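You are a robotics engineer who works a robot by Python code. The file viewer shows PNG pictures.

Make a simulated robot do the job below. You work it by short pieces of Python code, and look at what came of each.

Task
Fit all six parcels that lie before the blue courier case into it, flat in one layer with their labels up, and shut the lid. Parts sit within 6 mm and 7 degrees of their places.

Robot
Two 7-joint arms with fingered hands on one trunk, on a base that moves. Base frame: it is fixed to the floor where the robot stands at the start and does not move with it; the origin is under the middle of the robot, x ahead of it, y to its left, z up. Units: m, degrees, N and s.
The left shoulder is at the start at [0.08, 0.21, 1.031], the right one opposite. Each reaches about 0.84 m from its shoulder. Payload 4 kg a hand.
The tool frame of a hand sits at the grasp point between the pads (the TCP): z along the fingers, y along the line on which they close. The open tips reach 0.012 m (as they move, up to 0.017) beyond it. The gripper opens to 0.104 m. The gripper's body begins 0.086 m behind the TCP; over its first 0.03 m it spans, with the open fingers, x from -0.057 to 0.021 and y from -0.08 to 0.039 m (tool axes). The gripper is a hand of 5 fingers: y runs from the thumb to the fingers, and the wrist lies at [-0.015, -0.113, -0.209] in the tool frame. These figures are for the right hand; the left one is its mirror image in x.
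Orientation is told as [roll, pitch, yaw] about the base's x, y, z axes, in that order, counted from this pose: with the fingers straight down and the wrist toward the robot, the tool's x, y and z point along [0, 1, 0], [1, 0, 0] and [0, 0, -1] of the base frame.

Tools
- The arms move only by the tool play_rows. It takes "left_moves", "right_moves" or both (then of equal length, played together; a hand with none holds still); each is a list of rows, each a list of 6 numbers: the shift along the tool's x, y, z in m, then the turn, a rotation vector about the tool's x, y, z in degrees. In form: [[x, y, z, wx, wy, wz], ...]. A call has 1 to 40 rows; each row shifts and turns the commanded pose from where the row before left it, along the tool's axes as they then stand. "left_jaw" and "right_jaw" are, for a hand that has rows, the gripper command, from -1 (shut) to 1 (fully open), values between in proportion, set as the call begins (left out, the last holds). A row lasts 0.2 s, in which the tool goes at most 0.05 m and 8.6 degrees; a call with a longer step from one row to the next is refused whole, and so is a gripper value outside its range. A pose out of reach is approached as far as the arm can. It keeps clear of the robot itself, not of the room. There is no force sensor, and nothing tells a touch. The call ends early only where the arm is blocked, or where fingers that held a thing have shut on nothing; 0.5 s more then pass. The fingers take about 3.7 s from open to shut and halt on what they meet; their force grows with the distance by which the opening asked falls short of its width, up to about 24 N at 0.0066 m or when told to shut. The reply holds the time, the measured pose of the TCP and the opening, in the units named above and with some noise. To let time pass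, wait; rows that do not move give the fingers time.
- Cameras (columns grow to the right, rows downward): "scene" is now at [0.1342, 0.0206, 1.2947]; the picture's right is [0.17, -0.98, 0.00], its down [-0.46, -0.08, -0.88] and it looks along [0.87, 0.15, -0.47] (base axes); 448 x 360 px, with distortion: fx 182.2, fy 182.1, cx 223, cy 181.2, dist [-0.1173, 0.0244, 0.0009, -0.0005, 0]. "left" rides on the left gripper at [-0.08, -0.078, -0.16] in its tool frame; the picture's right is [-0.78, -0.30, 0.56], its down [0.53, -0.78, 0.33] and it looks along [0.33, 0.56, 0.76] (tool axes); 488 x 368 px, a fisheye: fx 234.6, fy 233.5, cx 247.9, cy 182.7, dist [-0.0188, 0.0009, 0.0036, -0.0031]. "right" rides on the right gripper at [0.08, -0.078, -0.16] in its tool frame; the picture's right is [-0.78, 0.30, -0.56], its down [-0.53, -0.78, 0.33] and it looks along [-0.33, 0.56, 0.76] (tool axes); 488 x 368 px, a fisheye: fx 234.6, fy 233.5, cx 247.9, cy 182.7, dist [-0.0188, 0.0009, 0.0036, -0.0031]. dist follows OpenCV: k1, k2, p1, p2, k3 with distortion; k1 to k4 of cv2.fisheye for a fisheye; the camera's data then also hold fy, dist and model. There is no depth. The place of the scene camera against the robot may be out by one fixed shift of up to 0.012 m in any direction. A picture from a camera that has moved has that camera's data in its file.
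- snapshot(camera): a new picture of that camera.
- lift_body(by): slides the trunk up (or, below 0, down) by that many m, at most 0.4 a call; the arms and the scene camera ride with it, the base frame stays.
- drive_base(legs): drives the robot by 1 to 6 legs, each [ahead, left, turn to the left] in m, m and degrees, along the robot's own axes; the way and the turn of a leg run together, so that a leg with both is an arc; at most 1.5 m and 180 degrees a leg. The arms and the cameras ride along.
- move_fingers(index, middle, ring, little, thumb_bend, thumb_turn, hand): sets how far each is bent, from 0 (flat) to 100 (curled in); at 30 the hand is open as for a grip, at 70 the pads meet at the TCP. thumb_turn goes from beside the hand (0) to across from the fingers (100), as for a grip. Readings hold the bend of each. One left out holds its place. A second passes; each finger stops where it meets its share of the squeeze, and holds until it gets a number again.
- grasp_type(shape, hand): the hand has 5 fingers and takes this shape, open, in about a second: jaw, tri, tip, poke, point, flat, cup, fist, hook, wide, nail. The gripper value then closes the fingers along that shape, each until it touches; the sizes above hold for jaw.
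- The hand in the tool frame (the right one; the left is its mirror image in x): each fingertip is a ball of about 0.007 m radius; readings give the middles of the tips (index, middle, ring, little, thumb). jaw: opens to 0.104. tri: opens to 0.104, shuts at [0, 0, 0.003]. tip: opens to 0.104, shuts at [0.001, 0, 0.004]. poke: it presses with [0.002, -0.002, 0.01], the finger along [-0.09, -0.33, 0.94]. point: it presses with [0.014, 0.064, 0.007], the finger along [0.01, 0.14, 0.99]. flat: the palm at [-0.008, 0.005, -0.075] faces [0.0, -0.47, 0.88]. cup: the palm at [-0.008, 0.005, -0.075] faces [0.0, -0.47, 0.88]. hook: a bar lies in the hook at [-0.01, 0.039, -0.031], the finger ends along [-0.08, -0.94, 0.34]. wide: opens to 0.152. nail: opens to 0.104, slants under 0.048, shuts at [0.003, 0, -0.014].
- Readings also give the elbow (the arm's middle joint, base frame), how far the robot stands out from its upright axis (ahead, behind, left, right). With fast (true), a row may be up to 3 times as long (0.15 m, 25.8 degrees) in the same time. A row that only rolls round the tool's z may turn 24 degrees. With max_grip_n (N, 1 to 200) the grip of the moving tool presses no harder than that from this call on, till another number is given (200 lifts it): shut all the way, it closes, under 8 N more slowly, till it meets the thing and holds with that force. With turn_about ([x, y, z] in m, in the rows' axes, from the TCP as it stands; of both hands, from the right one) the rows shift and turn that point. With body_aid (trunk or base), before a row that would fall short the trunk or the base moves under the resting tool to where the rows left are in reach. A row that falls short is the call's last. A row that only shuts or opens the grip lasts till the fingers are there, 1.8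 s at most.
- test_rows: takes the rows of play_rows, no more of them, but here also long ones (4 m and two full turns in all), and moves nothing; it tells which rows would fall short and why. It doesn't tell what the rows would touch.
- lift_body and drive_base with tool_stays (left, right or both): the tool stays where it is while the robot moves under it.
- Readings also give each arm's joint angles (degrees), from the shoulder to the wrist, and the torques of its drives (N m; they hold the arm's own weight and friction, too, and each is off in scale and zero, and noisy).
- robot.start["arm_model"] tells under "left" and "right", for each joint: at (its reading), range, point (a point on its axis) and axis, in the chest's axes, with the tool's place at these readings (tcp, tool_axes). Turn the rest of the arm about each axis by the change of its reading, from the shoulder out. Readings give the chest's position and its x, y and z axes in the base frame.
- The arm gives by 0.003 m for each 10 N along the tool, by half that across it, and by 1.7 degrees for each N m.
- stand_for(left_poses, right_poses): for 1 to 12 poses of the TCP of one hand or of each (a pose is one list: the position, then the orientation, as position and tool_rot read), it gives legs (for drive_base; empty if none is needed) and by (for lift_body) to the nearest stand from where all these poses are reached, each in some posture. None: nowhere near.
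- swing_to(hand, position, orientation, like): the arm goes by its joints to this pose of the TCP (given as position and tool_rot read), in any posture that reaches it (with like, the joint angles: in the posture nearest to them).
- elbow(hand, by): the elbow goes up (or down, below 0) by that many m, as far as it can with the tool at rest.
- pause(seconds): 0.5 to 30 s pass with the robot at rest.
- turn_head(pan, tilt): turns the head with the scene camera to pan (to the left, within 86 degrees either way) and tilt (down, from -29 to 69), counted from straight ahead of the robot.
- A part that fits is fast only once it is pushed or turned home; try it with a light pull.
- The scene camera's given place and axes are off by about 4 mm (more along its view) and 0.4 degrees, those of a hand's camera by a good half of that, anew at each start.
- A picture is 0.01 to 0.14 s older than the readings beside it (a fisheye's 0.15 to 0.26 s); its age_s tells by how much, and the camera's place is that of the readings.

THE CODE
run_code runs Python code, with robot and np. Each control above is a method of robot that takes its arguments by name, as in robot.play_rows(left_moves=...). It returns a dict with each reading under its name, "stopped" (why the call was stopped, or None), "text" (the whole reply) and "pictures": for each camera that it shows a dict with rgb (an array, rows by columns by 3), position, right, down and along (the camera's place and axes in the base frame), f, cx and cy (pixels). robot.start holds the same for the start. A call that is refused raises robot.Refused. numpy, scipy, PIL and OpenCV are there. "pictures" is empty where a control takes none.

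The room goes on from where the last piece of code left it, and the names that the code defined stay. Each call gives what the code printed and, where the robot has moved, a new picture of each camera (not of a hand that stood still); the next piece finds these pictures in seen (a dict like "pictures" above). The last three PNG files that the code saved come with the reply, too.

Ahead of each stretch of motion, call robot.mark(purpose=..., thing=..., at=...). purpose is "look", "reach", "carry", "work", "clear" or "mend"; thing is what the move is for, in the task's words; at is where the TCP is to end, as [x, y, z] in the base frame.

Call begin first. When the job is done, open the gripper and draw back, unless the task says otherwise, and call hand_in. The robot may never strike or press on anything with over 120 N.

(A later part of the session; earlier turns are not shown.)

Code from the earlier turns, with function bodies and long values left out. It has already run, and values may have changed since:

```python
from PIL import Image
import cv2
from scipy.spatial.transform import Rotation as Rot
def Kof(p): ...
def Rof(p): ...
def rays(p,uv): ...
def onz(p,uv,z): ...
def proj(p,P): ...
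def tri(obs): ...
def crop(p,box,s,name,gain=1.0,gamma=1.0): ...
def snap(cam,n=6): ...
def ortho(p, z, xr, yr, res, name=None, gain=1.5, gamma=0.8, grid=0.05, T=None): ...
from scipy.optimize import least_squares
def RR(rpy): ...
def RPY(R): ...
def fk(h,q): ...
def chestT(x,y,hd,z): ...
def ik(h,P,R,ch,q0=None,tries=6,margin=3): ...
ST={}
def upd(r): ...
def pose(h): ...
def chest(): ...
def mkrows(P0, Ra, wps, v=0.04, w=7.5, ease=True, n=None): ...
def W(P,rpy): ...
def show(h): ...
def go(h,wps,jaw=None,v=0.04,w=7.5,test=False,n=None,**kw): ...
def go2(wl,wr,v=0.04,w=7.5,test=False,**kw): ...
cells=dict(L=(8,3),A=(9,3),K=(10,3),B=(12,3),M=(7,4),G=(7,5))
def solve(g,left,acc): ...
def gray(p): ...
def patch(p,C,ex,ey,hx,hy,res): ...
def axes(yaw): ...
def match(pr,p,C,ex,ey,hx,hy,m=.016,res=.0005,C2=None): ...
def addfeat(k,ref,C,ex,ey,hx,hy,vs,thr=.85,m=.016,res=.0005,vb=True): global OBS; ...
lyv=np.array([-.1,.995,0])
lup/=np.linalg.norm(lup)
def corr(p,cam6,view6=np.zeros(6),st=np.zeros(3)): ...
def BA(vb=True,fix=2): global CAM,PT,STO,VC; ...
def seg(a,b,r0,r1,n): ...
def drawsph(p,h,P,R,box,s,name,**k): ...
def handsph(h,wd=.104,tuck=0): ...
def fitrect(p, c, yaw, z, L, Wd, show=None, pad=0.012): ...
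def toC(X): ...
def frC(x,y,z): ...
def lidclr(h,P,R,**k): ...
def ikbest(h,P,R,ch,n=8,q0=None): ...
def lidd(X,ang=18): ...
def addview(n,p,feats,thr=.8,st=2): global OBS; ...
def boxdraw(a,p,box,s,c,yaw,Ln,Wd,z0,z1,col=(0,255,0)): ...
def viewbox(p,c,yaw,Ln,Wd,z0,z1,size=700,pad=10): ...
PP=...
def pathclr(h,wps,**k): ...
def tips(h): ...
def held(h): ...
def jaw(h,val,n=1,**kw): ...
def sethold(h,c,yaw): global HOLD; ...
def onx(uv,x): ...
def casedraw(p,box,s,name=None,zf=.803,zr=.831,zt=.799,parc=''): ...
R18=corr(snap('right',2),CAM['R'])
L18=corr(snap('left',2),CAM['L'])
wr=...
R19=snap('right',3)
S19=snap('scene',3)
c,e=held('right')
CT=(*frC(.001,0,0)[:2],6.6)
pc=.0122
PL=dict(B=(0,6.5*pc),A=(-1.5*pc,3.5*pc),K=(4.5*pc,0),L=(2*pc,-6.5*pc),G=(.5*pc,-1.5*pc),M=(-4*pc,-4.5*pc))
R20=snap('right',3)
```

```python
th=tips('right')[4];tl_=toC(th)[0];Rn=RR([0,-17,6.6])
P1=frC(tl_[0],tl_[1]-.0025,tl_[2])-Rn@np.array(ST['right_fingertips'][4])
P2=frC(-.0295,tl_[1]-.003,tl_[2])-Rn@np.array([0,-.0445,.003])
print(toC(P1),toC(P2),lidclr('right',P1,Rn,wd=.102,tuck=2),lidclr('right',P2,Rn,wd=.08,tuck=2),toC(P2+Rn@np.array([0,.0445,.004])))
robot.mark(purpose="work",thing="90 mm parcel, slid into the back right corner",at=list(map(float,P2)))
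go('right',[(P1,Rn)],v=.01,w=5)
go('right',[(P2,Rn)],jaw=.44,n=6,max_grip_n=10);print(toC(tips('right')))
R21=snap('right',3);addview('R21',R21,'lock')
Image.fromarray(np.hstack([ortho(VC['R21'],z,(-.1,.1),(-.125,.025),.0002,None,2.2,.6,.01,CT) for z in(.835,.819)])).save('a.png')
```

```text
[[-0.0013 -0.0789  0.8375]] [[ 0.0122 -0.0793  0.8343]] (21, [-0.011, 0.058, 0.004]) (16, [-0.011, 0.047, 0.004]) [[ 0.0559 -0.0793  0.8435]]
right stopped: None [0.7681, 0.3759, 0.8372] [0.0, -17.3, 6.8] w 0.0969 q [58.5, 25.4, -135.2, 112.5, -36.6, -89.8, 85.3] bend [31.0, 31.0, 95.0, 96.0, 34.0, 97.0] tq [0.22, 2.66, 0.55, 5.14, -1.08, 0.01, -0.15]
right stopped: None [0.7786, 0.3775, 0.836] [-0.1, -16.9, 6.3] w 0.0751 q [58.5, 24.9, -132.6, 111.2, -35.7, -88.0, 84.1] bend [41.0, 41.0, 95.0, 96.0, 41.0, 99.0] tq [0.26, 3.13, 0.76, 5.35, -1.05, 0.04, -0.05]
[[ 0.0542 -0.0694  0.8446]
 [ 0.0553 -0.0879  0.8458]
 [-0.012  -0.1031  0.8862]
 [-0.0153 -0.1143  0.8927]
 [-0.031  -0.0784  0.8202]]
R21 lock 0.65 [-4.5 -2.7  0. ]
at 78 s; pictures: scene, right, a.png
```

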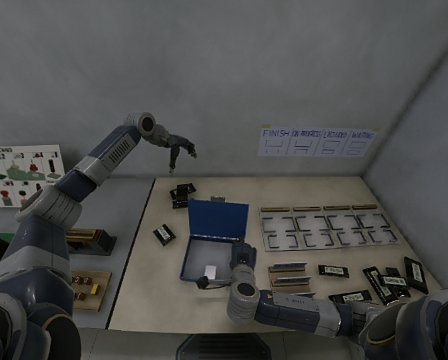

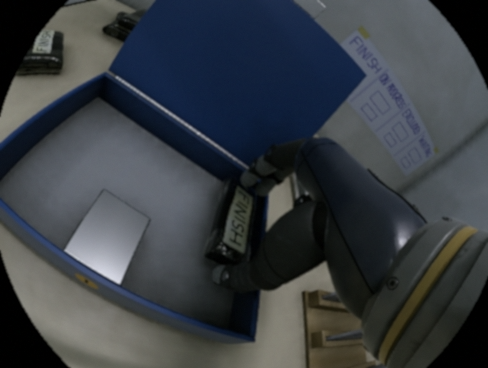

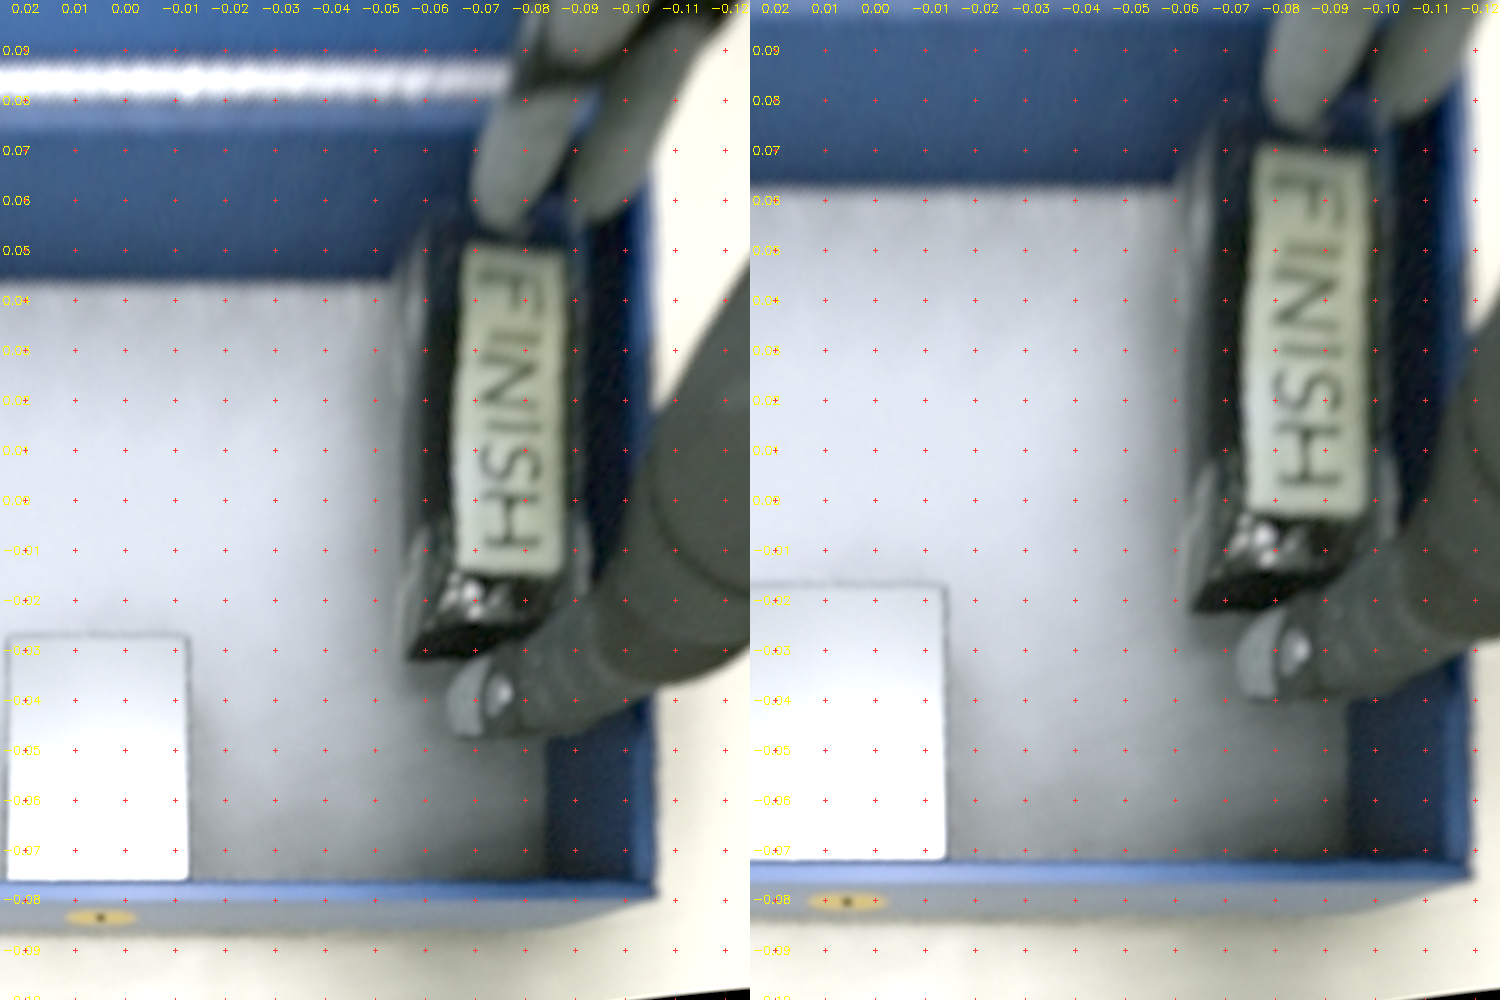

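```python
from scipy.ndimage import map_coordinates,gaussian_filter1d
CM=dict(hx=.0755,hy=.1,d=.025,t=.004,lx=-.026,l0=-.012,l1=.0245);ZR=.834
def caseedges(m,camC):
    hx,hy,zf,t=m['hx'],m['hy'],ZR-m['d'],m['t'];E={}
    E['fb']=([hx,-hy+.01,zf],[hx,hy-.01,zf],[1,0,0]);E['fl']=([-hx+.015,hy,zf],[hx-.01,hy,zf],[0,1,0]);E['fr']=([-hx+.015,-hy,zf],[hx-.01,-hy,zf],[0,-1,0]);E['ff']=([-hx,-hy+.01,zf],[-hx,hy-.01,zf],[-1,0,0])
    E['ol']=([-hx,hy+t,ZR],[hx-.005,hy+t,ZR],[0,-1,0]);E['or']=([-hx,-hy-t,ZR],[hx-.005,-hy-t,ZR],[0,1,0]);E['of']=([-hx-t,-hy,ZR],[-hx-t,hy,ZR],[1,0,0])
    E['if']=([-hx,-hy+.02,ZR],[-hx,hy-.02,ZR],[-1,0,0]);E['il']=([-hx+.015,hy,ZR],[hx-.025,hy,ZR],[0,1,0]);E['ir']=([-hx+.015,-hy,ZR],[hx-.025,-hy,ZR],[0,-1,0]);E['ib']=([hx,-hy+.02,ZR],[hx,hy-.02,ZR],[1,0,0])
    x,y=camC[:2];ok=[]
    ok+=['fb'] if x<hx-.02 else ['ib'] if x>hx else []
    ok+=['fl','ol'] if y<hy-.02 else ['il'] if y>hy else []
    ok+=['fr','or'] if y>-hy+.02 else ['ir'] if y<-hy else []
    ok+=['ff','of'] if x>-hx+.02 else ['if'] if x<-hx+.002 else ['of']
    return {k:E[k] for k in ok}
def findedges(q,m,rng=3.5):
    im=q['rgb'].astype(np.float32);lum=im[...,0];blue=(im[...,2]-im[...,0])/(im.sum(2)+10);out=[];H,Wn=lum.shape
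    for k,(a,b,n) in caseedges(m,toC(q['position'])[0]).items():
        for t in np.linspace(0,1,22):
            X=np.array(a)+(np.array(b)-a)*t;dX=(np.array(b)-a)*.01
            u=proj(q,[frC(*X),frC(*(X+dX)),frC(*(X+np.array(n)*.001))])
            if not(8<u[0,0]<Wn-8 and 8<u[0,1]<H-8):continue
            tv=u[1]-u[0];nv=np.array([-tv[1],tv[0]]);nv/=np.linalg.norm(nv);nv*=np.sign(nv@(u[2]-u[0]))
            s=np.arange(-rng-3,rng+3.01,.1);pts=u[0]+s[:,None]*nv
            l=map_coordinates(lum,pts.T[::-1],order=1);bl=map_coordinates(blue,pts.T[::-1],order=1)
            g=-gaussian_filter1d(l,6,order=1);i=30+g[30:-30].argmax()
            if 30<i<len(s)-31 and g[i]>.4 and bl[i+20]>.12 and bl[i-25]<.09 and l[i-25]>35: out.append((k,t,pts[i],nv))
    return out
def viewpert(q,x):
    q=dict(q);R=cv2.Rodrigues(np.array(x[3:6])*np.radians(.2))[0]@Rof(q);q['position']=q['position']+np.array(x[:3])*.002;q['right'],q['down'],q['along']=R.T;return q
def edgeres(q,m,ed,camC):
    E=caseedges(m,camC);X=np.array([frC(*(np.array(E[k][0])+(np.array(E[k][1])-E[k][0])*t)) for k,t,_,_ in ed])
    return ((proj(q,X)-np.array([e[2] for e in ed]))*np.array([e[3] for e in ed])).sum(1)/.4
def reg(q,vb=True):
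    x=np.zeros(6);camC=toC(q['position'])[0]
    for rng in(4.5,2):
        ed=[e for e in findedges(viewpert(q,x),CM,rng) if e[0] in caseedges(CM,camC)]
        o=least_squares(lambda x:np.r_[x,edgeres(viewpert(q,x),CM,ed,camC)],x,loss='soft_l1');x=o.x
    q2=viewpert(q,x);X=frC(0,0,.82);sh=(X-q['position'])@Rof(q)@Rof(q2).T+q2['position']-X
    ex,ey=axes(CT[2]);q2['sh']=sh
    if vb:print('reg',{k:sum(e[0]==k for e in ed) for k in sorted({e[0] for e in ed})},'rms',round(np.sqrt(np.mean(o.fun[6:]**2))*.4,2),'true-minus-read(mm, case axes)',np.round([sh@ex*1000,sh@ey*1000,sh[2]*1000],1))
    return q2
vs='L5 R7 R13 R16 R19 R20 R21 L3'.split();Q=[reg(VC[v]) for v in vs];CC=[toC(q['position'])[0] for q in Q];ED=[findedges(q,CM,2.5) for q in Q]
def f(x):
    m=dict(CM,hx=.0755+x[0]*.001,hy=.1+x[1]*.001,d=.025+x[2]*.001,t=.004+x[3]*.001);r=[]
    for i,v in enumerate(vs):
        w=x[8+6*i:14+6*i];q=corr(viewpert(VC[v],w+np.r_[x[4:7]/2,0,0,0]),np.zeros(6));r+=[w,edgeres(q,m,ED[i],CC[i])]
    return np.concatenate(r+[x[7:8]])
o=least_squares(f,np.zeros(8+6*len(vs)),loss='soft_l1');print('dhx,dhy,dd,dt,cam shift mm',o.x[:7])
wr=[W([.765,.365,.90],[0,-10,7]),W([.745,.2,.935],[0,0,11]),W([.725,.02,.905],[0,0,14]),W([.7205,-.011,.86],[0,0,14.5])]
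print(go('right',wr,test=True))
```

```text
reg {'fb': 22, 'ff': 3, 'fr': 16, 'il': 5, 'of': 10, 'or': 13} rms 0.31 true-minus-read(mm, case axes) [0.8 0.  0.4]
reg {'ff': 16, 'fl': 22, 'ib': 14, 'ir': 17, 'of': 17, 'ol': 22} rms 0.28 true-minus-read(mm, case axes) [-4.7  1.8 -6.9]
reg {'ff': 13, 'fl': 22, 'ib': 19, 'ir': 19, 'of': 22, 'ol': 22} rms 0.5 true-minus-read(mm, case axes) [ 1.  -1.6  1.2]
reg {'ff': 13, 'fl': 22, 'ib': 15, 'ir': 18, 'of': 22, 'ol': 22} rms 0.48 true-minus-read(mm, case axes) [ 0.9 -0.1  0.3]
reg {'fb': 20, 'fl': 22, 'if': 15, 'ol': 21, 'or': 4} rms 0.57 true-minus-read(mm, case axes) [-1.  -0.5  0.3]
reg {'fb': 19, 'fl': 22, 'if': 15, 'ol': 18, 'or': 12} rms 0.84 true-minus-read(mm, case axes) [ 0.2  0.2 -0.5]
reg {'fb': 18, 'fl': 20, 'if': 15, 'ol': 17, 'or': 13} rms 0.82 true-minus-read(mm, case axes) [ 1.2  0.9 -1.6]
reg {'fb': 21, 'fr': 22, 'if': 6, 'il': 22, 'or': 19} rms 0.38 true-minus-read(mm, case axes) [ 1.3 -1.8  0.2]
dhx,dhy,dd,dt,cam shift mm [-0.5496 -0.1402  1.5214  0.7991 -0.4941 -0.776  -1.3646]
right hand would fall short: row 6, 7, 8, 9, 10, 11 (row 6: the arm would meet the robot's body; short by 0.016 m and 1.0 degrees; another posture of the arm reaches the last pose; with body_aid the robot looks for a place from which the rows are in reach)
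right fingertips at the last pose, as now bent (base frame): [[0.762, 0.009, 0.853], [0.768, -0.008, 0.853], [0.722, -0.037, 0.912], [0.723, -0.048, 0.919], [0.678, -0.023, 0.854]]
at 78 s; pictures: scene
```

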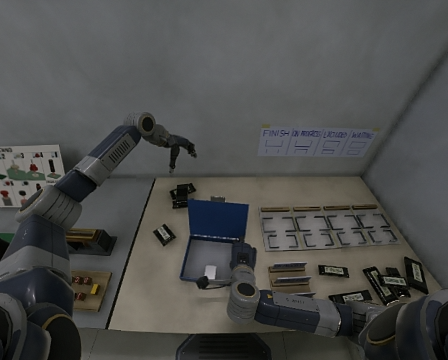

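```python
CM.update(hx=.0752,hy=.1,d=.0262,t=.0046);ZR=.8352;CT=(CT[0]+.0005,CT[1]+.0007,6.6)
for wr in ([W([.778,.37,.88],[0,-12,7]),W([.83,.26,.905],[0,0,10]),W([.84,.12,.90],[0,0,12]),W([.78,.02,.885],[0,0,14]),W([.7205,-.011,.858],[0,0,14.5])],
  [W([.778,.37,.88],[0,-12,7]),W([.82,.27,.905],[0,5,15]),W([.87,.19,.90],[0,8,15]),W([.86,.08,.89],[0,8,12]),W([.79,.0,.88],[0,4,14]),W([.7205,-.011,.858],[0,0,14.5])]):
    print(pathclr('right',wr,wd=.075,tuck=2));print(go('right',wr,test=True))
```

```text
(22, [0.006, 0.044, 0.004])
right hand would fall short: row 12, 13, 14 (row 12: the arm would meet the robot's body; short by 0.015 m and 0.0 degrees; another posture of the arm reaches the last pose; with body_aid the robot looks for a place from which the rows are in reach)
right fingertips at the last pose, as now bent (base frame): [[0.762, 0.009, 0.851], [0.768, -0.008, 0.851], [0.722, -0.037, 0.91], [0.723, -0.048, 0.917], [0.678, -0.023, 0.852]]
(22, [0.006, 0.044, 0.004])
every row is in reach
right fingertips at the last pose, as now bent (base frame): [[0.762, 0.009, 0.851], [0.768, -0.008, 0.851], [0.722, -0.037, 0.91], [0.723, -0.048, 0.917], [0.678, -0.023, 0.852]]
at 78 s; pictures: scene
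```

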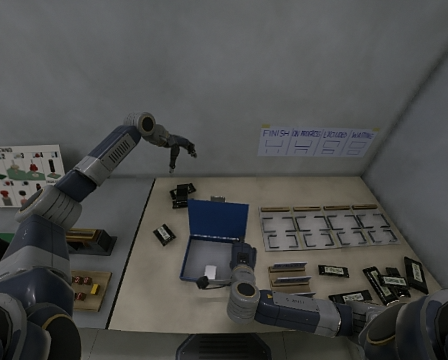

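```python
EST={}
def est(h):
    if h not in EST: EST[h]=pose(h)
    return EST[h]
def track(h,rows,g=.4):
    P,R=est(h)
    for r in rows: P=P+R@np.array(r[:3]);R=R@Rot.from_rotvec(r[3:],degrees=True).as_matrix()
    Pm,Rm=pose(h);print('  read-cmd mm',((Pm-P)*1000).round(1))
    if ST['stopped'] or np.linalg.norm(Pm-P)>.006: EST[h]=(Pm,Rm)
    else: EST[h]=(P+g*(Pm-P),R@Rot.from_rotvec(g*Rot.from_matrix(R.T@Rm).as_rotvec()).as_matrix())
def go(h,wps,jaw=None,v=0.04,w=7.5,test=False,n=None,g=.4,**kw):
    rows=mkrows(*est(h),wps,v,w,n=n)
    if test: return robot.test_rows(**{h+'_moves':rows})['text']
    a={h+'_moves':rows}
    if jaw is not None:a[h+'_jaw']=jaw
    r=upd(robot.play_rows(**a,**kw));show(h);track(h,rows,g);return r
def jaw(h,val,n=1,**kw):
    r=upd(robot.play_rows(**{h+'_moves':[[0]*6]*n,h+'_jaw':val},**kw));show(h);print(ST[h+'_fingertips']);track(h,[],0);return r
robot.mark(purpose="reach",thing="longest parcel at the front right",at=[.7205,-.011,.82])
wr[0]=W([.772,.376,.88],[0,-12,7])
go('right',wr);print(ST['right_elbow'],ST['chest position'])
R22=snap('right',3);addview('R22',R22,'A B')
PP['B']=([.7205,-.0105],14.5,.143,.033)
Image.fromarray(viewbox(VC['R22'],*PP['B'],.803,.827,900,20)).save('a.png')
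Image.fromarray(np.vstack([ortho(VC[v],.815,(-.04,.04),(-.1,.1),.0002,None,2,.6,.01,(*PP['B'][0],PP['B'][1])) for v in('R22','R5')])).save('b.png')
```

```text
right stopped: None [0.7203, -0.0124, 0.8564] [0.0, 0.0, 14.6] w 0.0763 q [107.9, -5.7, -23.6, 117.5, 36.3, -105.6, -73.7] bend [41.0, 41.0, 95.0, 96.0, 40.0, 99.0] tq [-0.17, 3.8, -1.51, 5.33, 0.83, 0.22, -0.07]
  read-cmd mm [-0.2 -1.4 -1.6]
[0.5308, 0.2032, 0.9342] [0.4127, 0.3408, 1.2307]
R22 A 0.69 [-0.   1.1  0. ]
R22 B 0.68 [-0.4 -0.9  0. ]
at 83 s; pictures: scene, right, a.png, b.png
```

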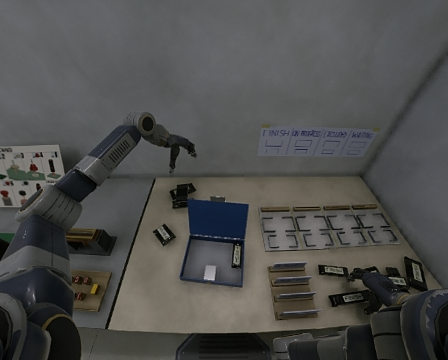

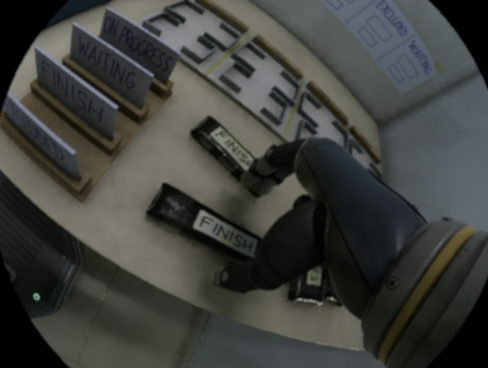

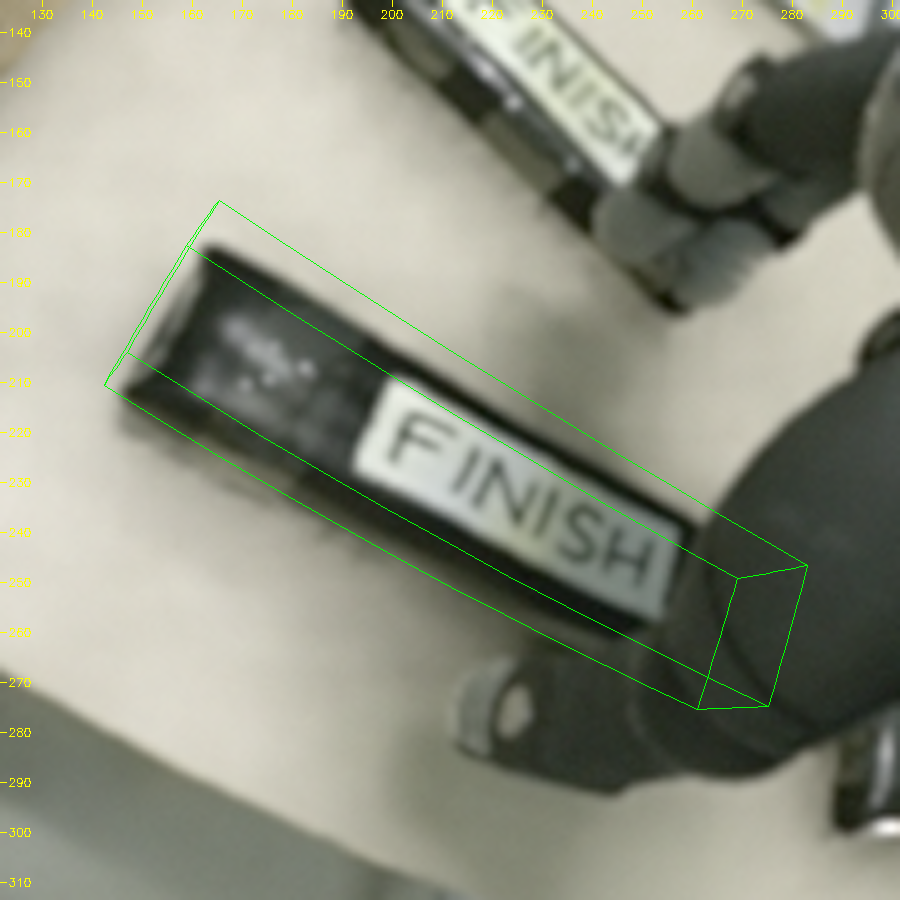

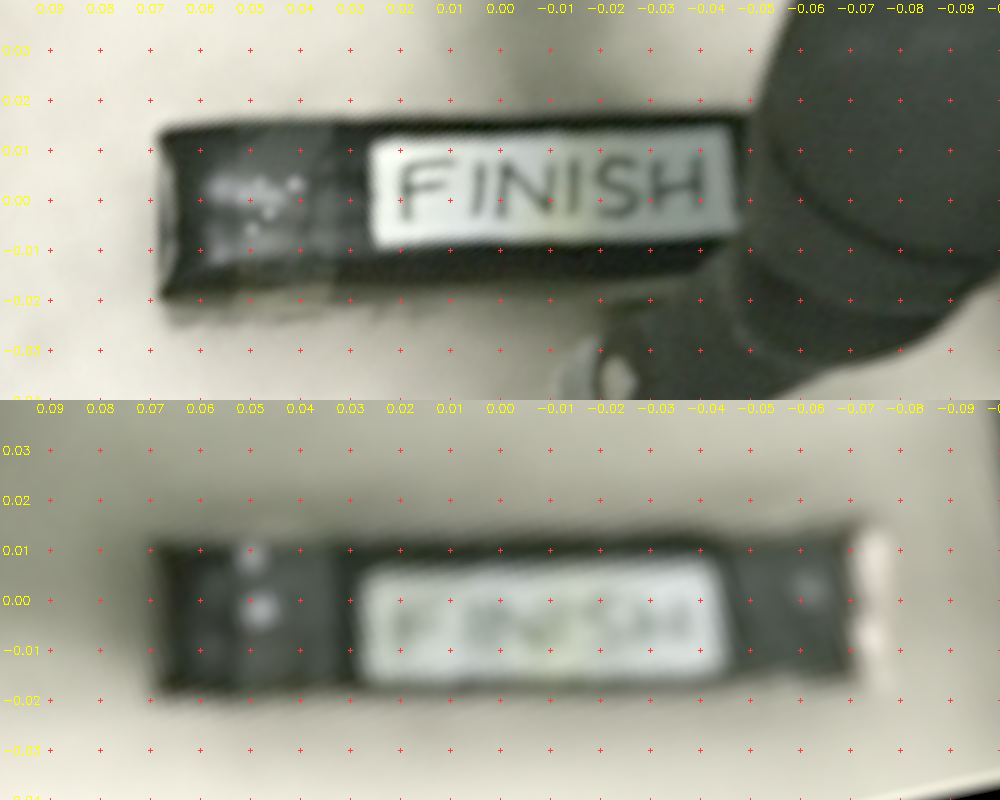

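```python
PP['B']=([.7203,-.0137],16.2,.143,.033)
wr=[W([.7203,-.0135,.816],[0,0,16.2])];t=go('right',wr,test=True);print(t)
if t.startswith('every'):
    go('right',wr,jaw=.05,v=.012,max_grip_n=10);print(tips('right')[[0,1,4]])
    jaw('right',-1,2,max_grip_n=9);print(tips('right')[[0,1,4]])
    R23=corr(snap('right',2),CAM['R'])
    ortho(R23,.815,(-.04,.04),(-.1,.1),.0002,'a.png',2,.6,.01,(*PP['B'][0],PP['B'][1]))
    for wr in ([W([.722,-.013,.85],[0,0,16.2]),W([.77,.03,.91],[0,0,35]),W([.79,.16,.92],[0,0,65]),W([.775,.33,.915],[0,0,90]),W(frC(0,.03,.885),[0,0,96.6]),W(frC(0,.055,.858),[0,0,96.6])],):
        print(pathclr('right',wr,wd=.04,tuck=2));print(go('right',wr,v=.03,test=True))
```

```text
every row is in reach
right fingertips at the last pose, as now bent (base frame): [[0.762, 0.008, 0.81], [0.768, -0.009, 0.81], [0.722, -0.039, 0.869], [0.724, -0.05, 0.876], [0.678, -0.026, 0.811]]
right stopped: None [0.7219, -0.0134, 0.8139] [0.0, 0.2, 16.0] w 0.055 q [92.8, -7.5, -9.5, 110.8, 36.1, -98.7, -79.2] bend [48.0, 49.0, 95.0, 96.0, 48.0, 100.0] tq [0.05, 3.32, -1.07, 5.21, 0.92, 0.2, -0.06]
  read-cmd mm [ 1.6  0.1 -2.1]
[[ 0.7531  0.0045  0.8094]
 [ 0.7575 -0.0128  0.8096]
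 [ 0.6885 -0.0226  0.8109]]
right stopped: None [0.7223, -0.0138, 0.8144] [0.1, 0.2, 16.1] w 0.0288 q [92.8, -7.6, -9.5, 110.8, 36.1, -98.7, -79.3] bend [60.0, 60.0, 100.0, 100.0, 58.0, 100.0] tq [0.23, 3.8, -1.22, 5.46, 1.02, 0.16, -0.09]
[[0.0088, 0.0199, 0.0047], [-0.0076, 0.0217, 0.0034], [-0.0248, -0.0066, -0.0623], [-0.0366, -0.0066, -0.0684], [-0.0002, -0.024, 0.0032]]
  read-cmd mm [ 1.4 -0.3 -0.8]
[[ 0.739   0.0002  0.8096]
 [ 0.7452 -0.0151  0.8109]
 [ 0.6993 -0.0206  0.8113]]
(35, [-0.048, 0.03, -0.025])
every row is in reach
right fingertips at the last pose, as now bent (base frame): [[0.74, 0.529, 0.854], [0.757, 0.532, 0.854], [0.777, 0.506, 0.92], [0.788, 0.507, 0.926], [0.754, 0.486, 0.855]]
at 87 s; pictures: scene, right, a.png
```

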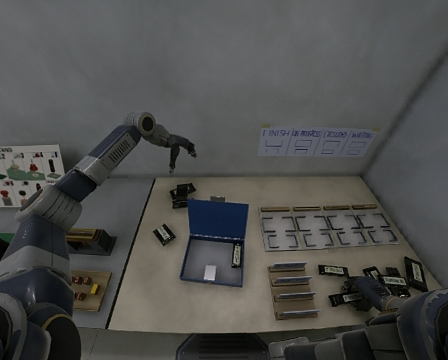

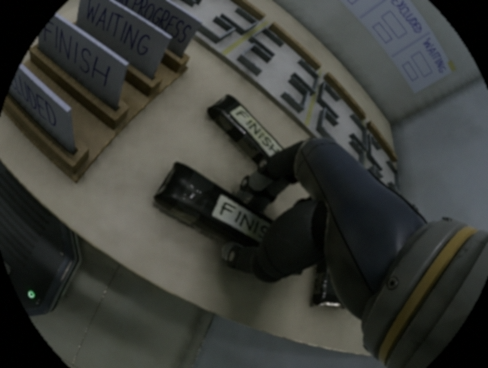

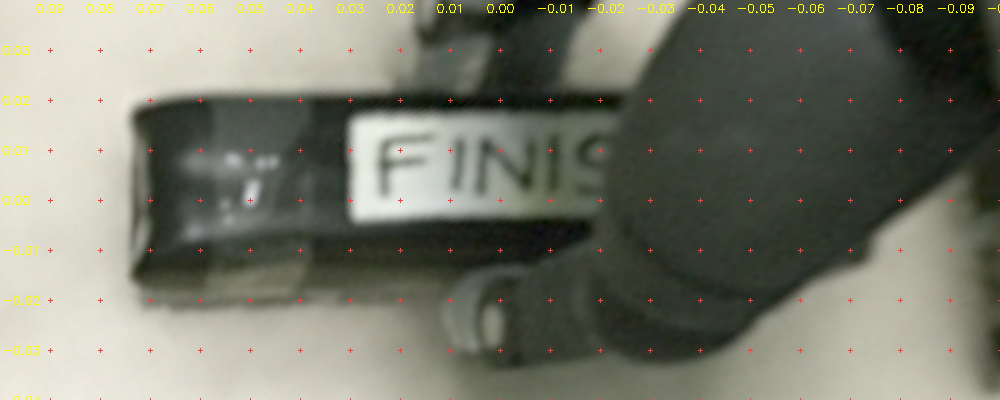

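```python
def gom(h,parts,jaw=None,test=False,g=.4,**kw):
    P,R=est(h);rows=[]
    for wps,v,w in parts:
        rows+=mkrows(P,R,wps,v,w,ease=v>.015);P,R=wps[-1]
    if test: return robot.test_rows(**{h+'_moves':rows})['text']
    a={h+'_moves':rows}
    if jaw is not None:a[h+'_jaw']=jaw
    r=upd(robot.play_rows(**a,**kw));show(h);track(h,rows,g);return r
ex,ey=axes(16.2);sethold('right',np.array([.7203,-.0137,.815])+ey*.002+ex*.001,16.2)
robot.mark(purpose="carry",thing="longest parcel to the left wall of the case",at=list(map(float,frC(.003,.06,.821))))
gom('right',[([W([.722,-.013,.84],[0,0,16.2])],.009,5),(wr[1:-1]+[W(frC(.003,.058,.858),[0,0,96.6])],.03,7)]);print(ST['right_fingertips'],ST['right_elbow'])
def look(h,n=3):
    return reg(corr(snap(h,n),CAM[h[0].upper()]))
def cview(q,z,name=None,res=.0002,slots='ABKLGM',gain=2.0,xr=(-.095,.095),yr=(-.12,.12)):
    a=ortho(q,z,xr,yr,res,None,gain,.62,.01,CT)
    f=lambda x,y:(int(round((yr[1]-y)/res)),int(round((xr[1]-x)/res)))
    cv2.rectangle(a,f(CM['hx'],CM['hy']),f(-CM['hx'],-CM['hy']),(0,255,255),1)
    for k in slots:
        n,m=cells[k] if k in 'ABL' else cells[k][::-1];hx,hy=(n*pc-.0036)/2,(m*pc-.0036)/2
        cv2.rectangle(a,f(PL[k][0]+hx,PL[k][1]+hy),f(PL[k][0]-hx,PL[k][1]-hy),(0,255,0),1)
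    if name:Image.fromarray(a).save(name)
    return a
R24=look('right');c,e=held('right');print(toC(c+R24['sh']),e)
cview(R24,c[2]+R24['sh'][2],'a.png');cview(R24,.819,'b.png')
```

```text
[ 0.0027 -0.0009 -0.0006]
right stopped: None [0.7544, 0.514, 0.8593] [0.2, -0.2, 96.8] w 0.0288 q [13.5, 30.8, -63.2, 93.0, 46.4, -73.2, -29.4] bend [60.0, 60.0, 100.0, 100.0, 58.0, 100.0] tq [0.58, 10.45, 1.93, 5.27, 0.53, 0.92, -0.15]
  read-cmd mm [-0.9  0.9  1.3]
[[0.0088, 0.0199, 0.0047], [-0.0076, 0.0217, 0.0034], [-0.0255, -0.0041, -0.0666], [-0.0373, -0.0062, -0.0692], [-0.0002, -0.024, 0.0032]] [0.6835, 0.1355, 0.9699]
reg {'fb': 11, 'fr': 2, 'if': 16, 'ol': 14} rms 0.18 true-minus-read(mm, case axes) [ 0.1 -0.9  0.5]
[[-0.0003  0.0572  0.8604]] [ 0.0993 -0.4002 96.8997]
at 92 s; pictures: scene, right, a.png, b.png
```

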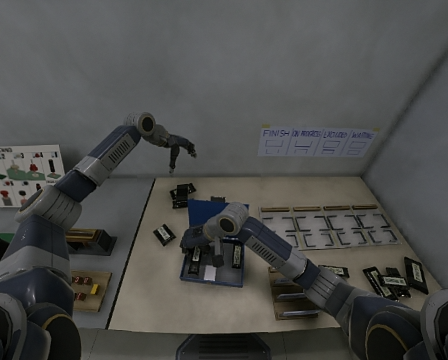

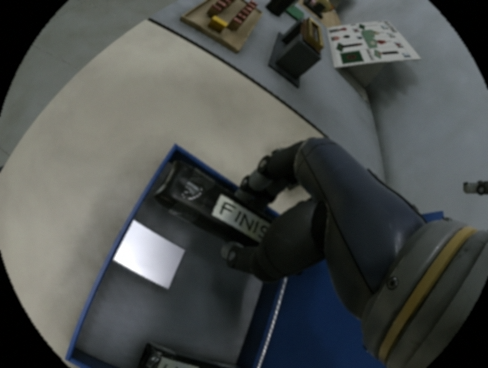

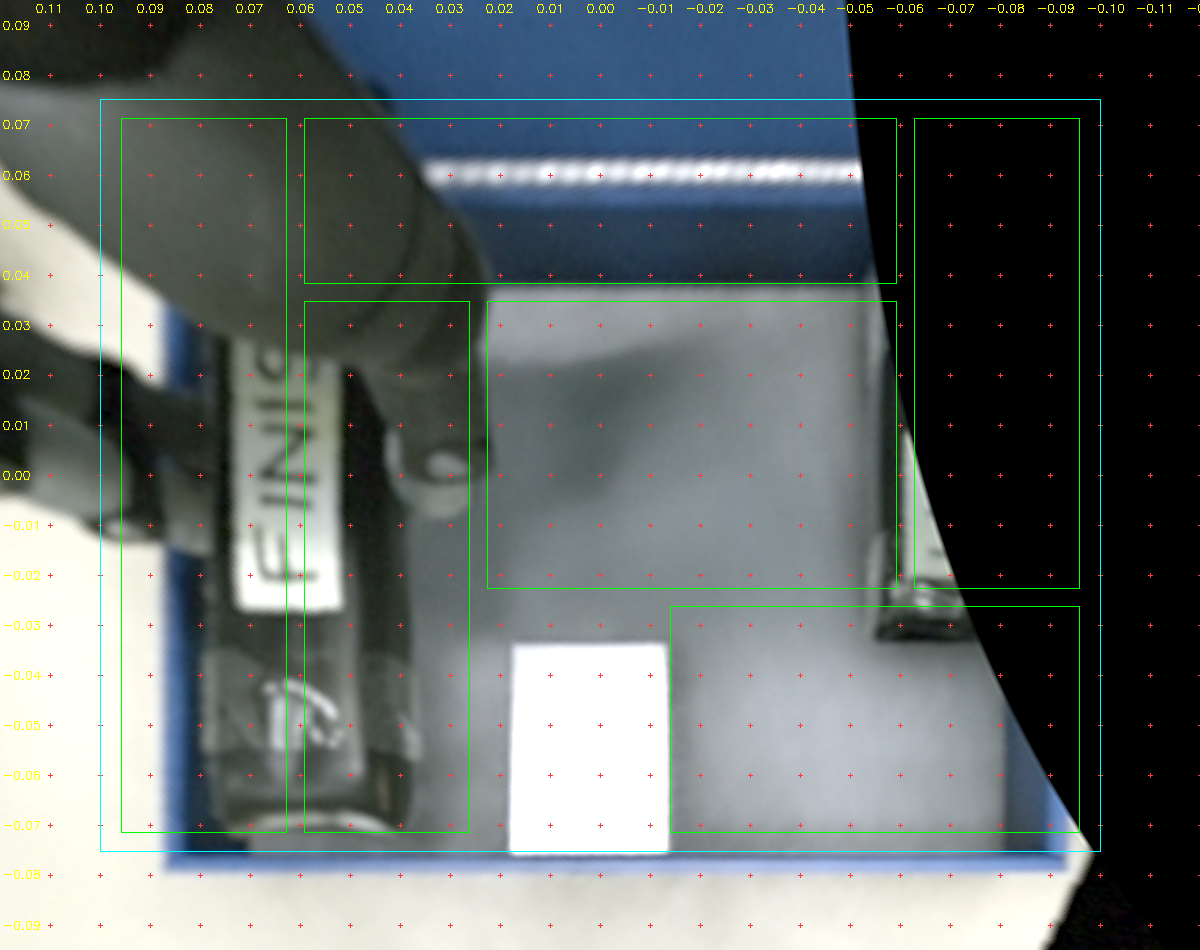

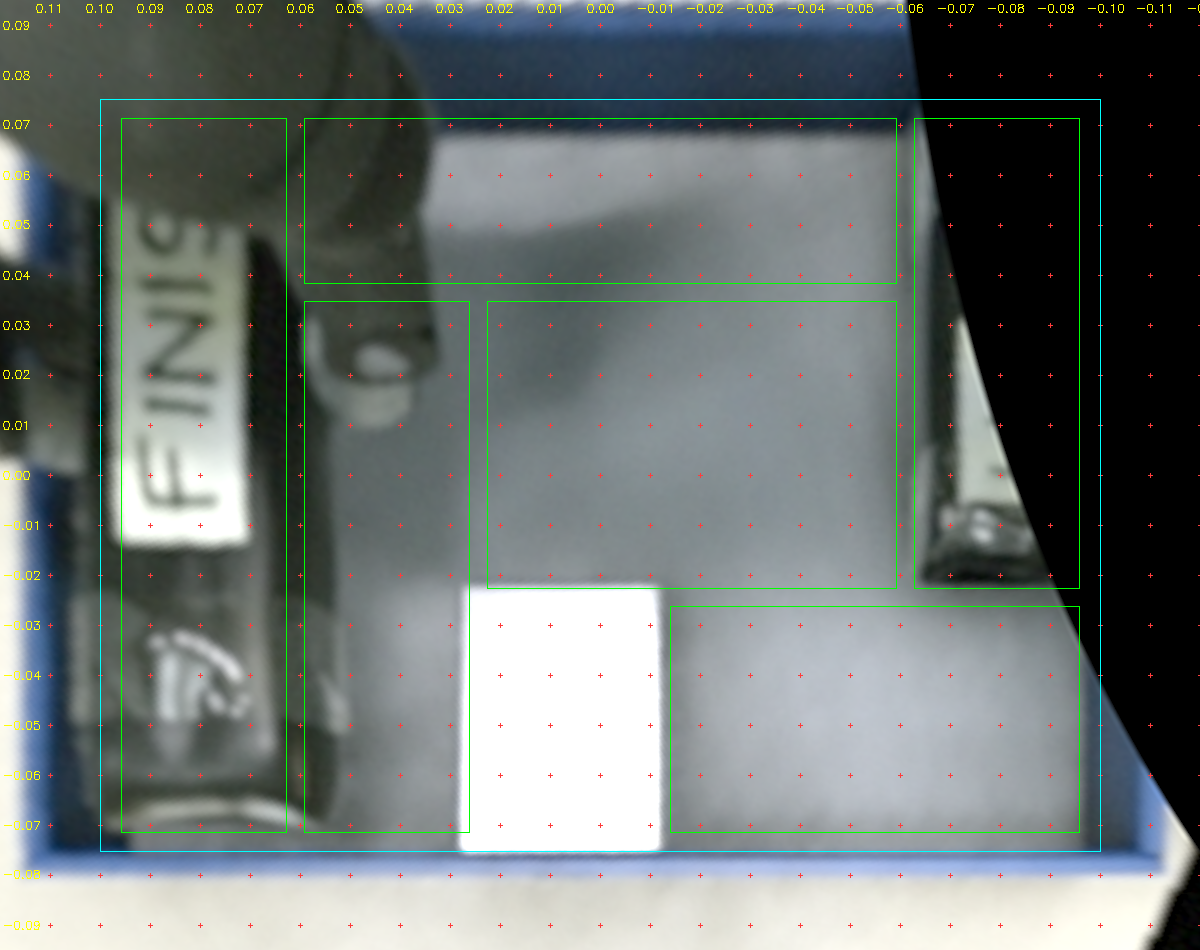

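```python
go('right',[W(frC(.003,.055,.8205),[0,0,96.5])],v=.009);print(toC(tips('right'))[[0,1,4]])
jaw('right',-.2,2);print(toC(tips('right'))[[0,1,4]])
R25=look('right');cview(R25,.821,'a.png');print(toC(tips('right')+R25['sh'])[[0,1,4]],ST['right_elbow'])
```

```text
right stopped: None [0.7552, 0.509, 0.8228] [-0.3, -0.5, 96.9] w 0.0286 q [15.7, 26.5, -64.6, 89.3, 44.6, -68.7, -35.0] bend [60.0, 60.0, 100.0, 100.0, 58.0, 100.0] tq [0.64, 8.99, 1.54, 4.2, 0.09, 1.44, -0.21]
  read-cmd mm [-0.5 -1.1  2.3]
[[-0.0065  0.0739  0.8182]
 [ 0.0105  0.0738  0.82  ]
 [ 0.0016  0.0298  0.8196]]
right stopped: None [0.7561, 0.5058, 0.8215] [-0.3, -0.6, 96.7] w 0.0391 q [16.3, 26.2, -64.7, 89.4, 44.6, -68.8, -35.4] bend [53.0, 55.0, 96.0, 96.0, 55.0, 100.0] tq [-1.5, 8.71, 1.23, 6.07, 1.06, 2.91, -0.09]
[[0.0094, 0.0283, 0.0039], [-0.0092, 0.0258, 0.0037], [-0.0246, -0.0071, -0.0577], [-0.0367, -0.0083, -0.0619], [-0.0004, -0.0291, 0.0021]]
  read-cmd mm [ 0.6 -3.8  0.1]
[[-0.0065  0.079   0.8178]
 [ 0.0121  0.0766  0.8181]
 [ 0.0034  0.0216  0.8191]]
reg {'fb': 10, 'fl': 7, 'if': 19, 'ol': 13} rms 0.34 true-minus-read(mm, case axes) [ 0.6 -1.7  1.5]
[[-0.0059  0.0773  0.8194]
 [ 0.0127  0.0748  0.8197]
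 [ 0.004   0.0199  0.8206]] [0.6578, 0.1287, 0.9563]
at 96 s; pictures: scene, right, a.png
```

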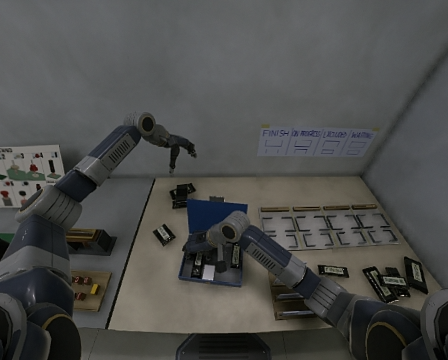

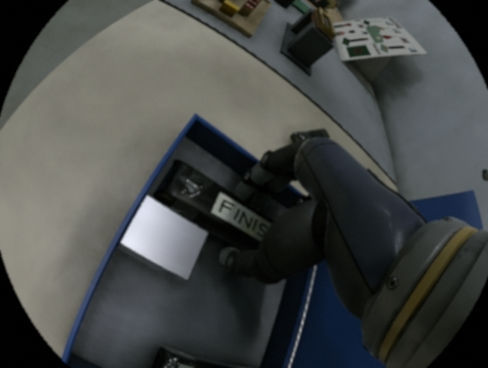

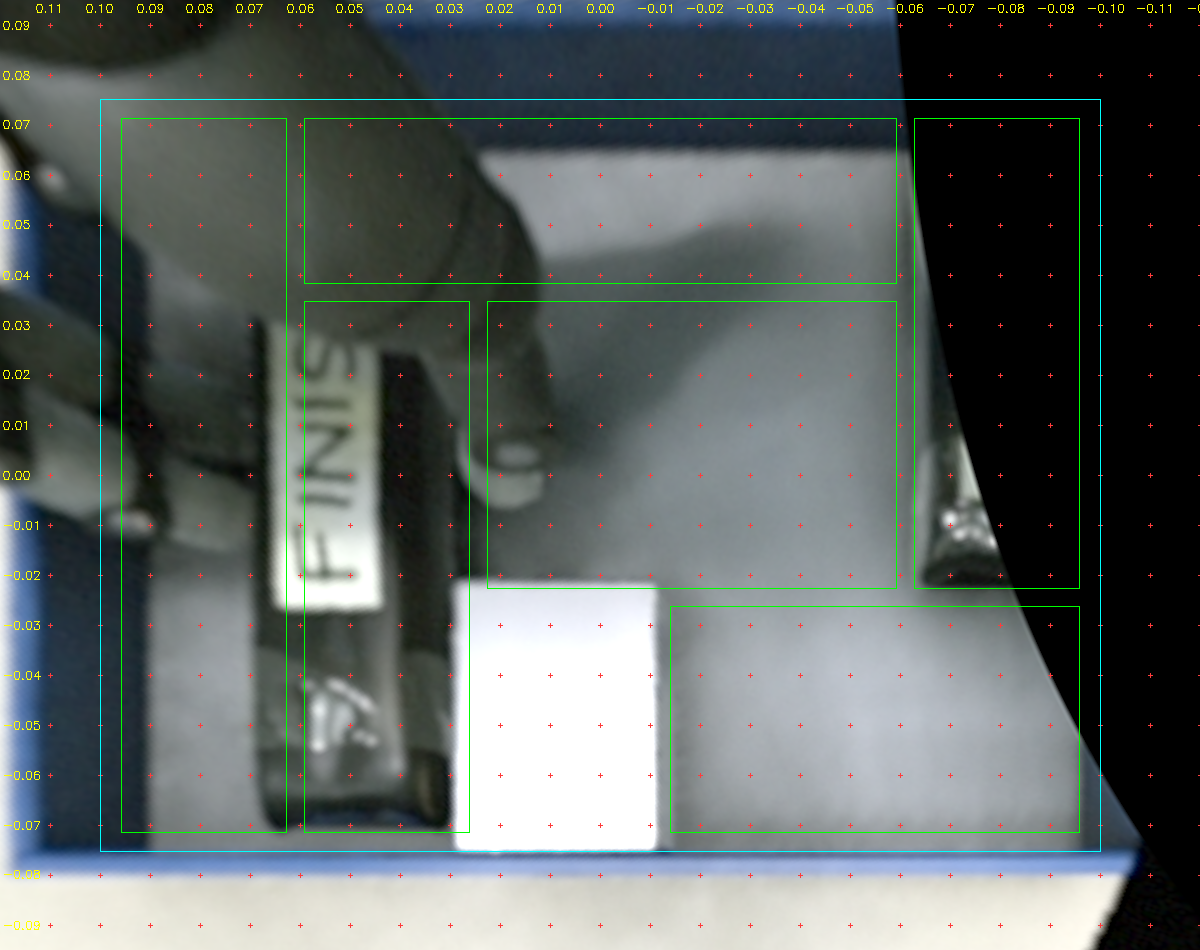

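```python
Rn=RR([0,-31,96.6]);tt=np.array(ST['right_fingertips'][4])
P1=frC(.001,.0205,.821)-Rn@tt;P2=frC(.001,.055,.821)-Rn@tt
Rm=RR([0,-15,96.6]);Pm=frC(.002,.02,.8205)-Rm@tt
robot.mark(purpose="work",thing="longest parcel, slid to the left wall",at=list(map(float,P2)))
parts=[([(Pm,Rm),(P1,Rn)],.012,6.5),([(P2,Rn)],.007,5)]
t=gom('right',parts,test=True);print(t,lidclr('right',P2,Rn,wd=.04,tuck=2))
if t.startswith('every'):
    gom('right',parts);R26=look('right');cview(R26,.821,'a.png');print(toC(tips('right')+R26['sh'])[[0,1,4]],ST['right_elbow'])
    S26=reg(corr(snap('scene',3),CAM['S']));cview(S26,.825,'b.png',res=.0003)
```

```text
every row is in reach
right fingertips at the last pose, as now bent (base frame): [[0.738, 0.559, 0.847], [0.756, 0.561, 0.847], [0.779, 0.502, 0.881], [0.791, 0.5, 0.885], [0.753, 0.511, 0.819]] (31, [-0.048, 0.03, -0.025])
right stopped: None [0.7509, 0.5342, 0.8372] [0.0, -30.8, 96.5] w 0.0413 q [30.9, 10.1, -61.2, 86.2, 71.3, -56.8, -73.2] bend [53.0, 53.0, 95.0, 96.0, 55.0, 100.0] tq [0.55, 4.41, 0.06, 6.19, 1.19, 0.41, -0.19]
  read-cmd mm [ 0.4  0.7 -0.6]
reg {'fb': 9, 'if': 12, 'ol': 15} rms 0.22 true-minus-read(mm, case axes) [-1.2 -8.3  1. ]
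[[-0.0095  0.0975  0.8493]
 [ 0.0077  0.0969  0.8489]
 [ 0.0002  0.0472  0.8215]] [0.5707, 0.1246, 0.9328]
reg {'fl': 2, 'ol': 11, 'or': 1} rms 0.57 true-minus-read(mm, case axes) [ 0.2 -2.5  0.4]
at 98 s; pictures: scene, right, a.png, b.png
```

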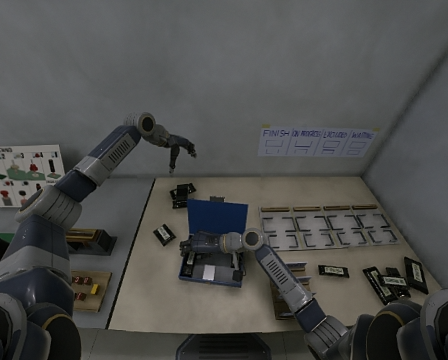

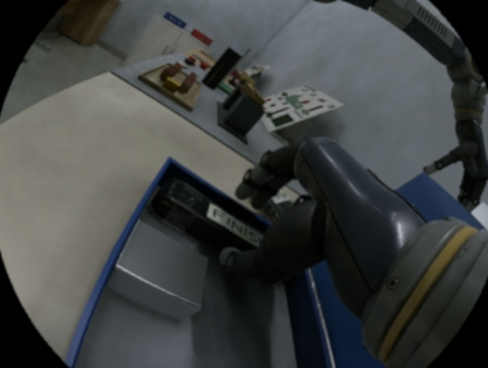

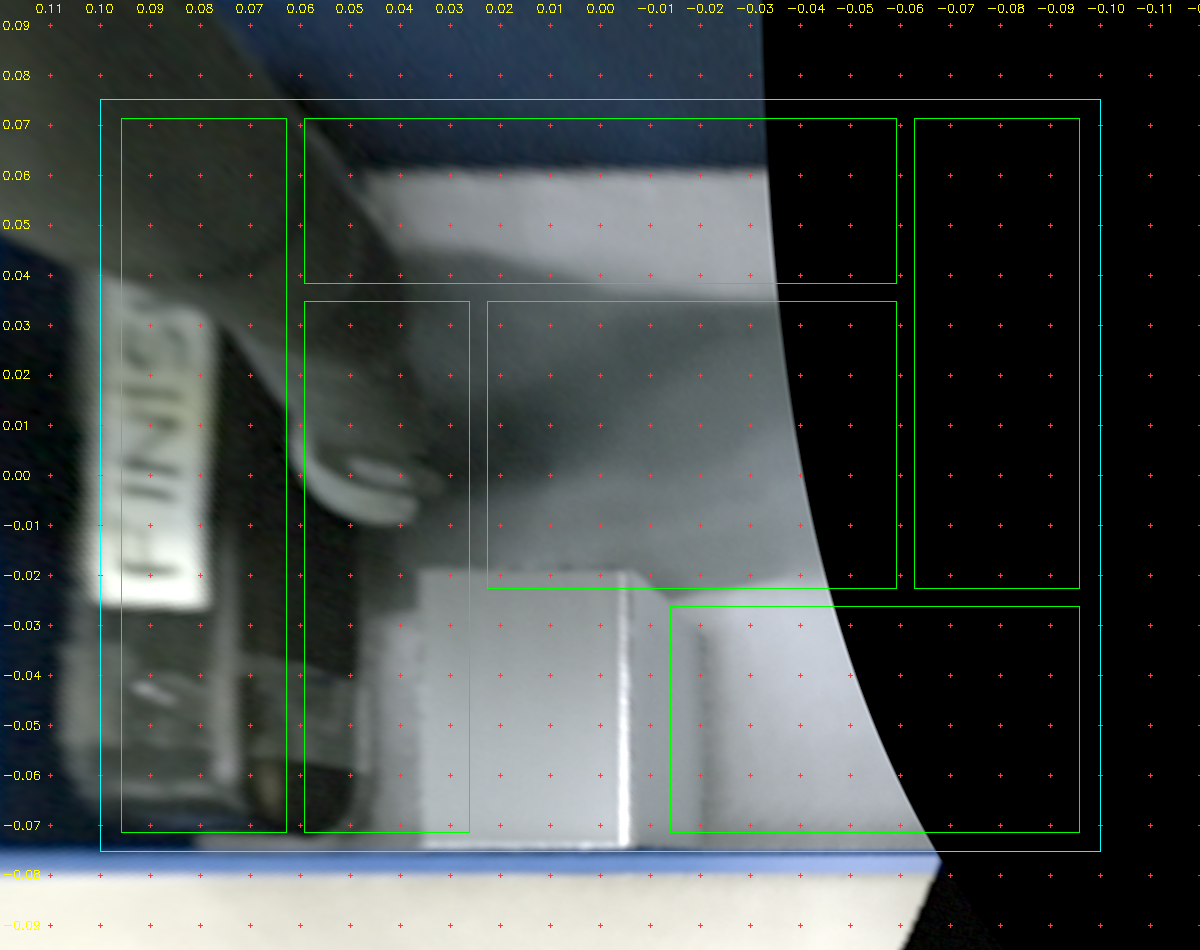

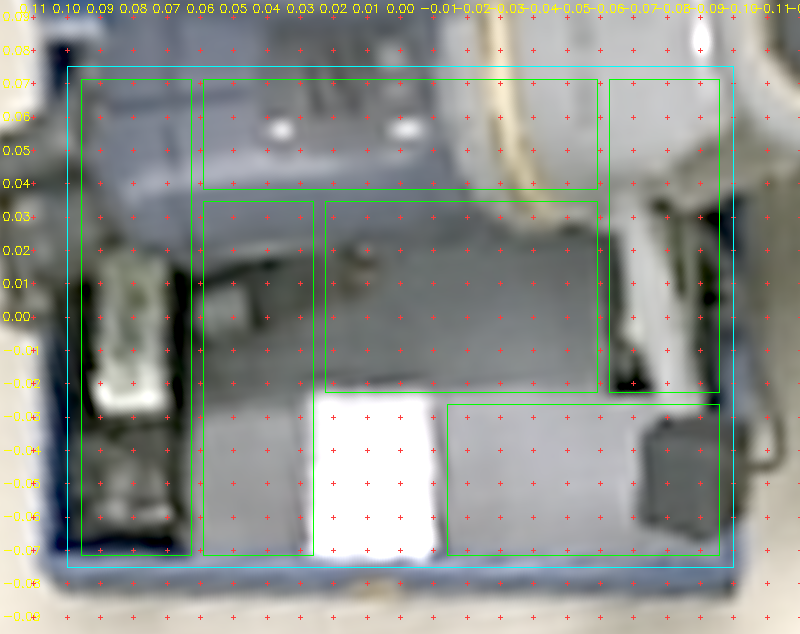

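```python
S26=corr(snap('scene',3),CAM['S']);R26r=corr(snap('right',3),CAM['R'])
def shifts(a,b):
    ex,ey=axes(CT[2])
    for nm,C,e1,e2,hx,hy in(('G',PT['G'],ex,ey,.05,.05),('tab',PT['tabFL'],ex,ey,.04,.04),('yel',PT['yel'],ex,ey,.04,.04),('FL',frC(-.09,.11,.83),ex,ey,.016,.025),('FR',frC(-.095,-.095,.83),ex,ey,.018,.025),('lock',frC(-.06,.006,.835),ex,ey,.035,.03),('TL',PT['lidTL']-lup*.04,lup,lyv,.02,.02),('TR',PT['lidTR'],lup,lyv,.025,.025)):
        uv,s,X=match(a,b,C,e1,e2,hx,hy,m=.012);print(nm,round(float(s),2),None if X is None else (((X-C)@e1*1000).round(1),((X-C)@e2*1000).round(1)))
shifts(VC['S7'],S26)
def casedraw(p,box,s,name=None):
    a=crop(p,box,s,None,1.9,.6);b=np.array(box);zf=ZR-CM['d']
    boxdraw(a,p,b,s,CT[:2],CT[2],2*CM['hy'],2*CM['hx'],zf,ZR);boxdraw(a,p,b,s,CT[:2],CT[2],2*(CM['hy']+CM['t']),2*(CM['hx']+CM['t']),ZR,ZR,(255,255,0))
    boxdraw(a,p,b,s,frC(-.0505,.006,0),CT[2],.0366,.0494,zf,ZR,(255,0,0))
    if name:Image.fromarray(a).save(name)
    return a
casedraw(R26r,(60,140,320,368),5,'a.png');cview(R26r,.835,'b.png');
```

```text
G 0.98 (np.float64(0.7), np.float64(-0.1))
tab 0.99 (np.float64(0.5), np.float64(-0.2))
yel 0.98 (np.float64(0.6), np.float64(-0.2))
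FL 0.99 (np.float64(1.3), np.float64(3.5))
FR 0.97 (np.float64(0.4), np.float64(4.5))
lock 0.95 (np.float64(0.8), np.float64(3.8))
TL 0.99 (np.float64(0.2), np.float64(2.1))
TR 0.86 (np.float64(1.4), np.float64(3.5))
at 98 s; pictures: a.png, b.png
```

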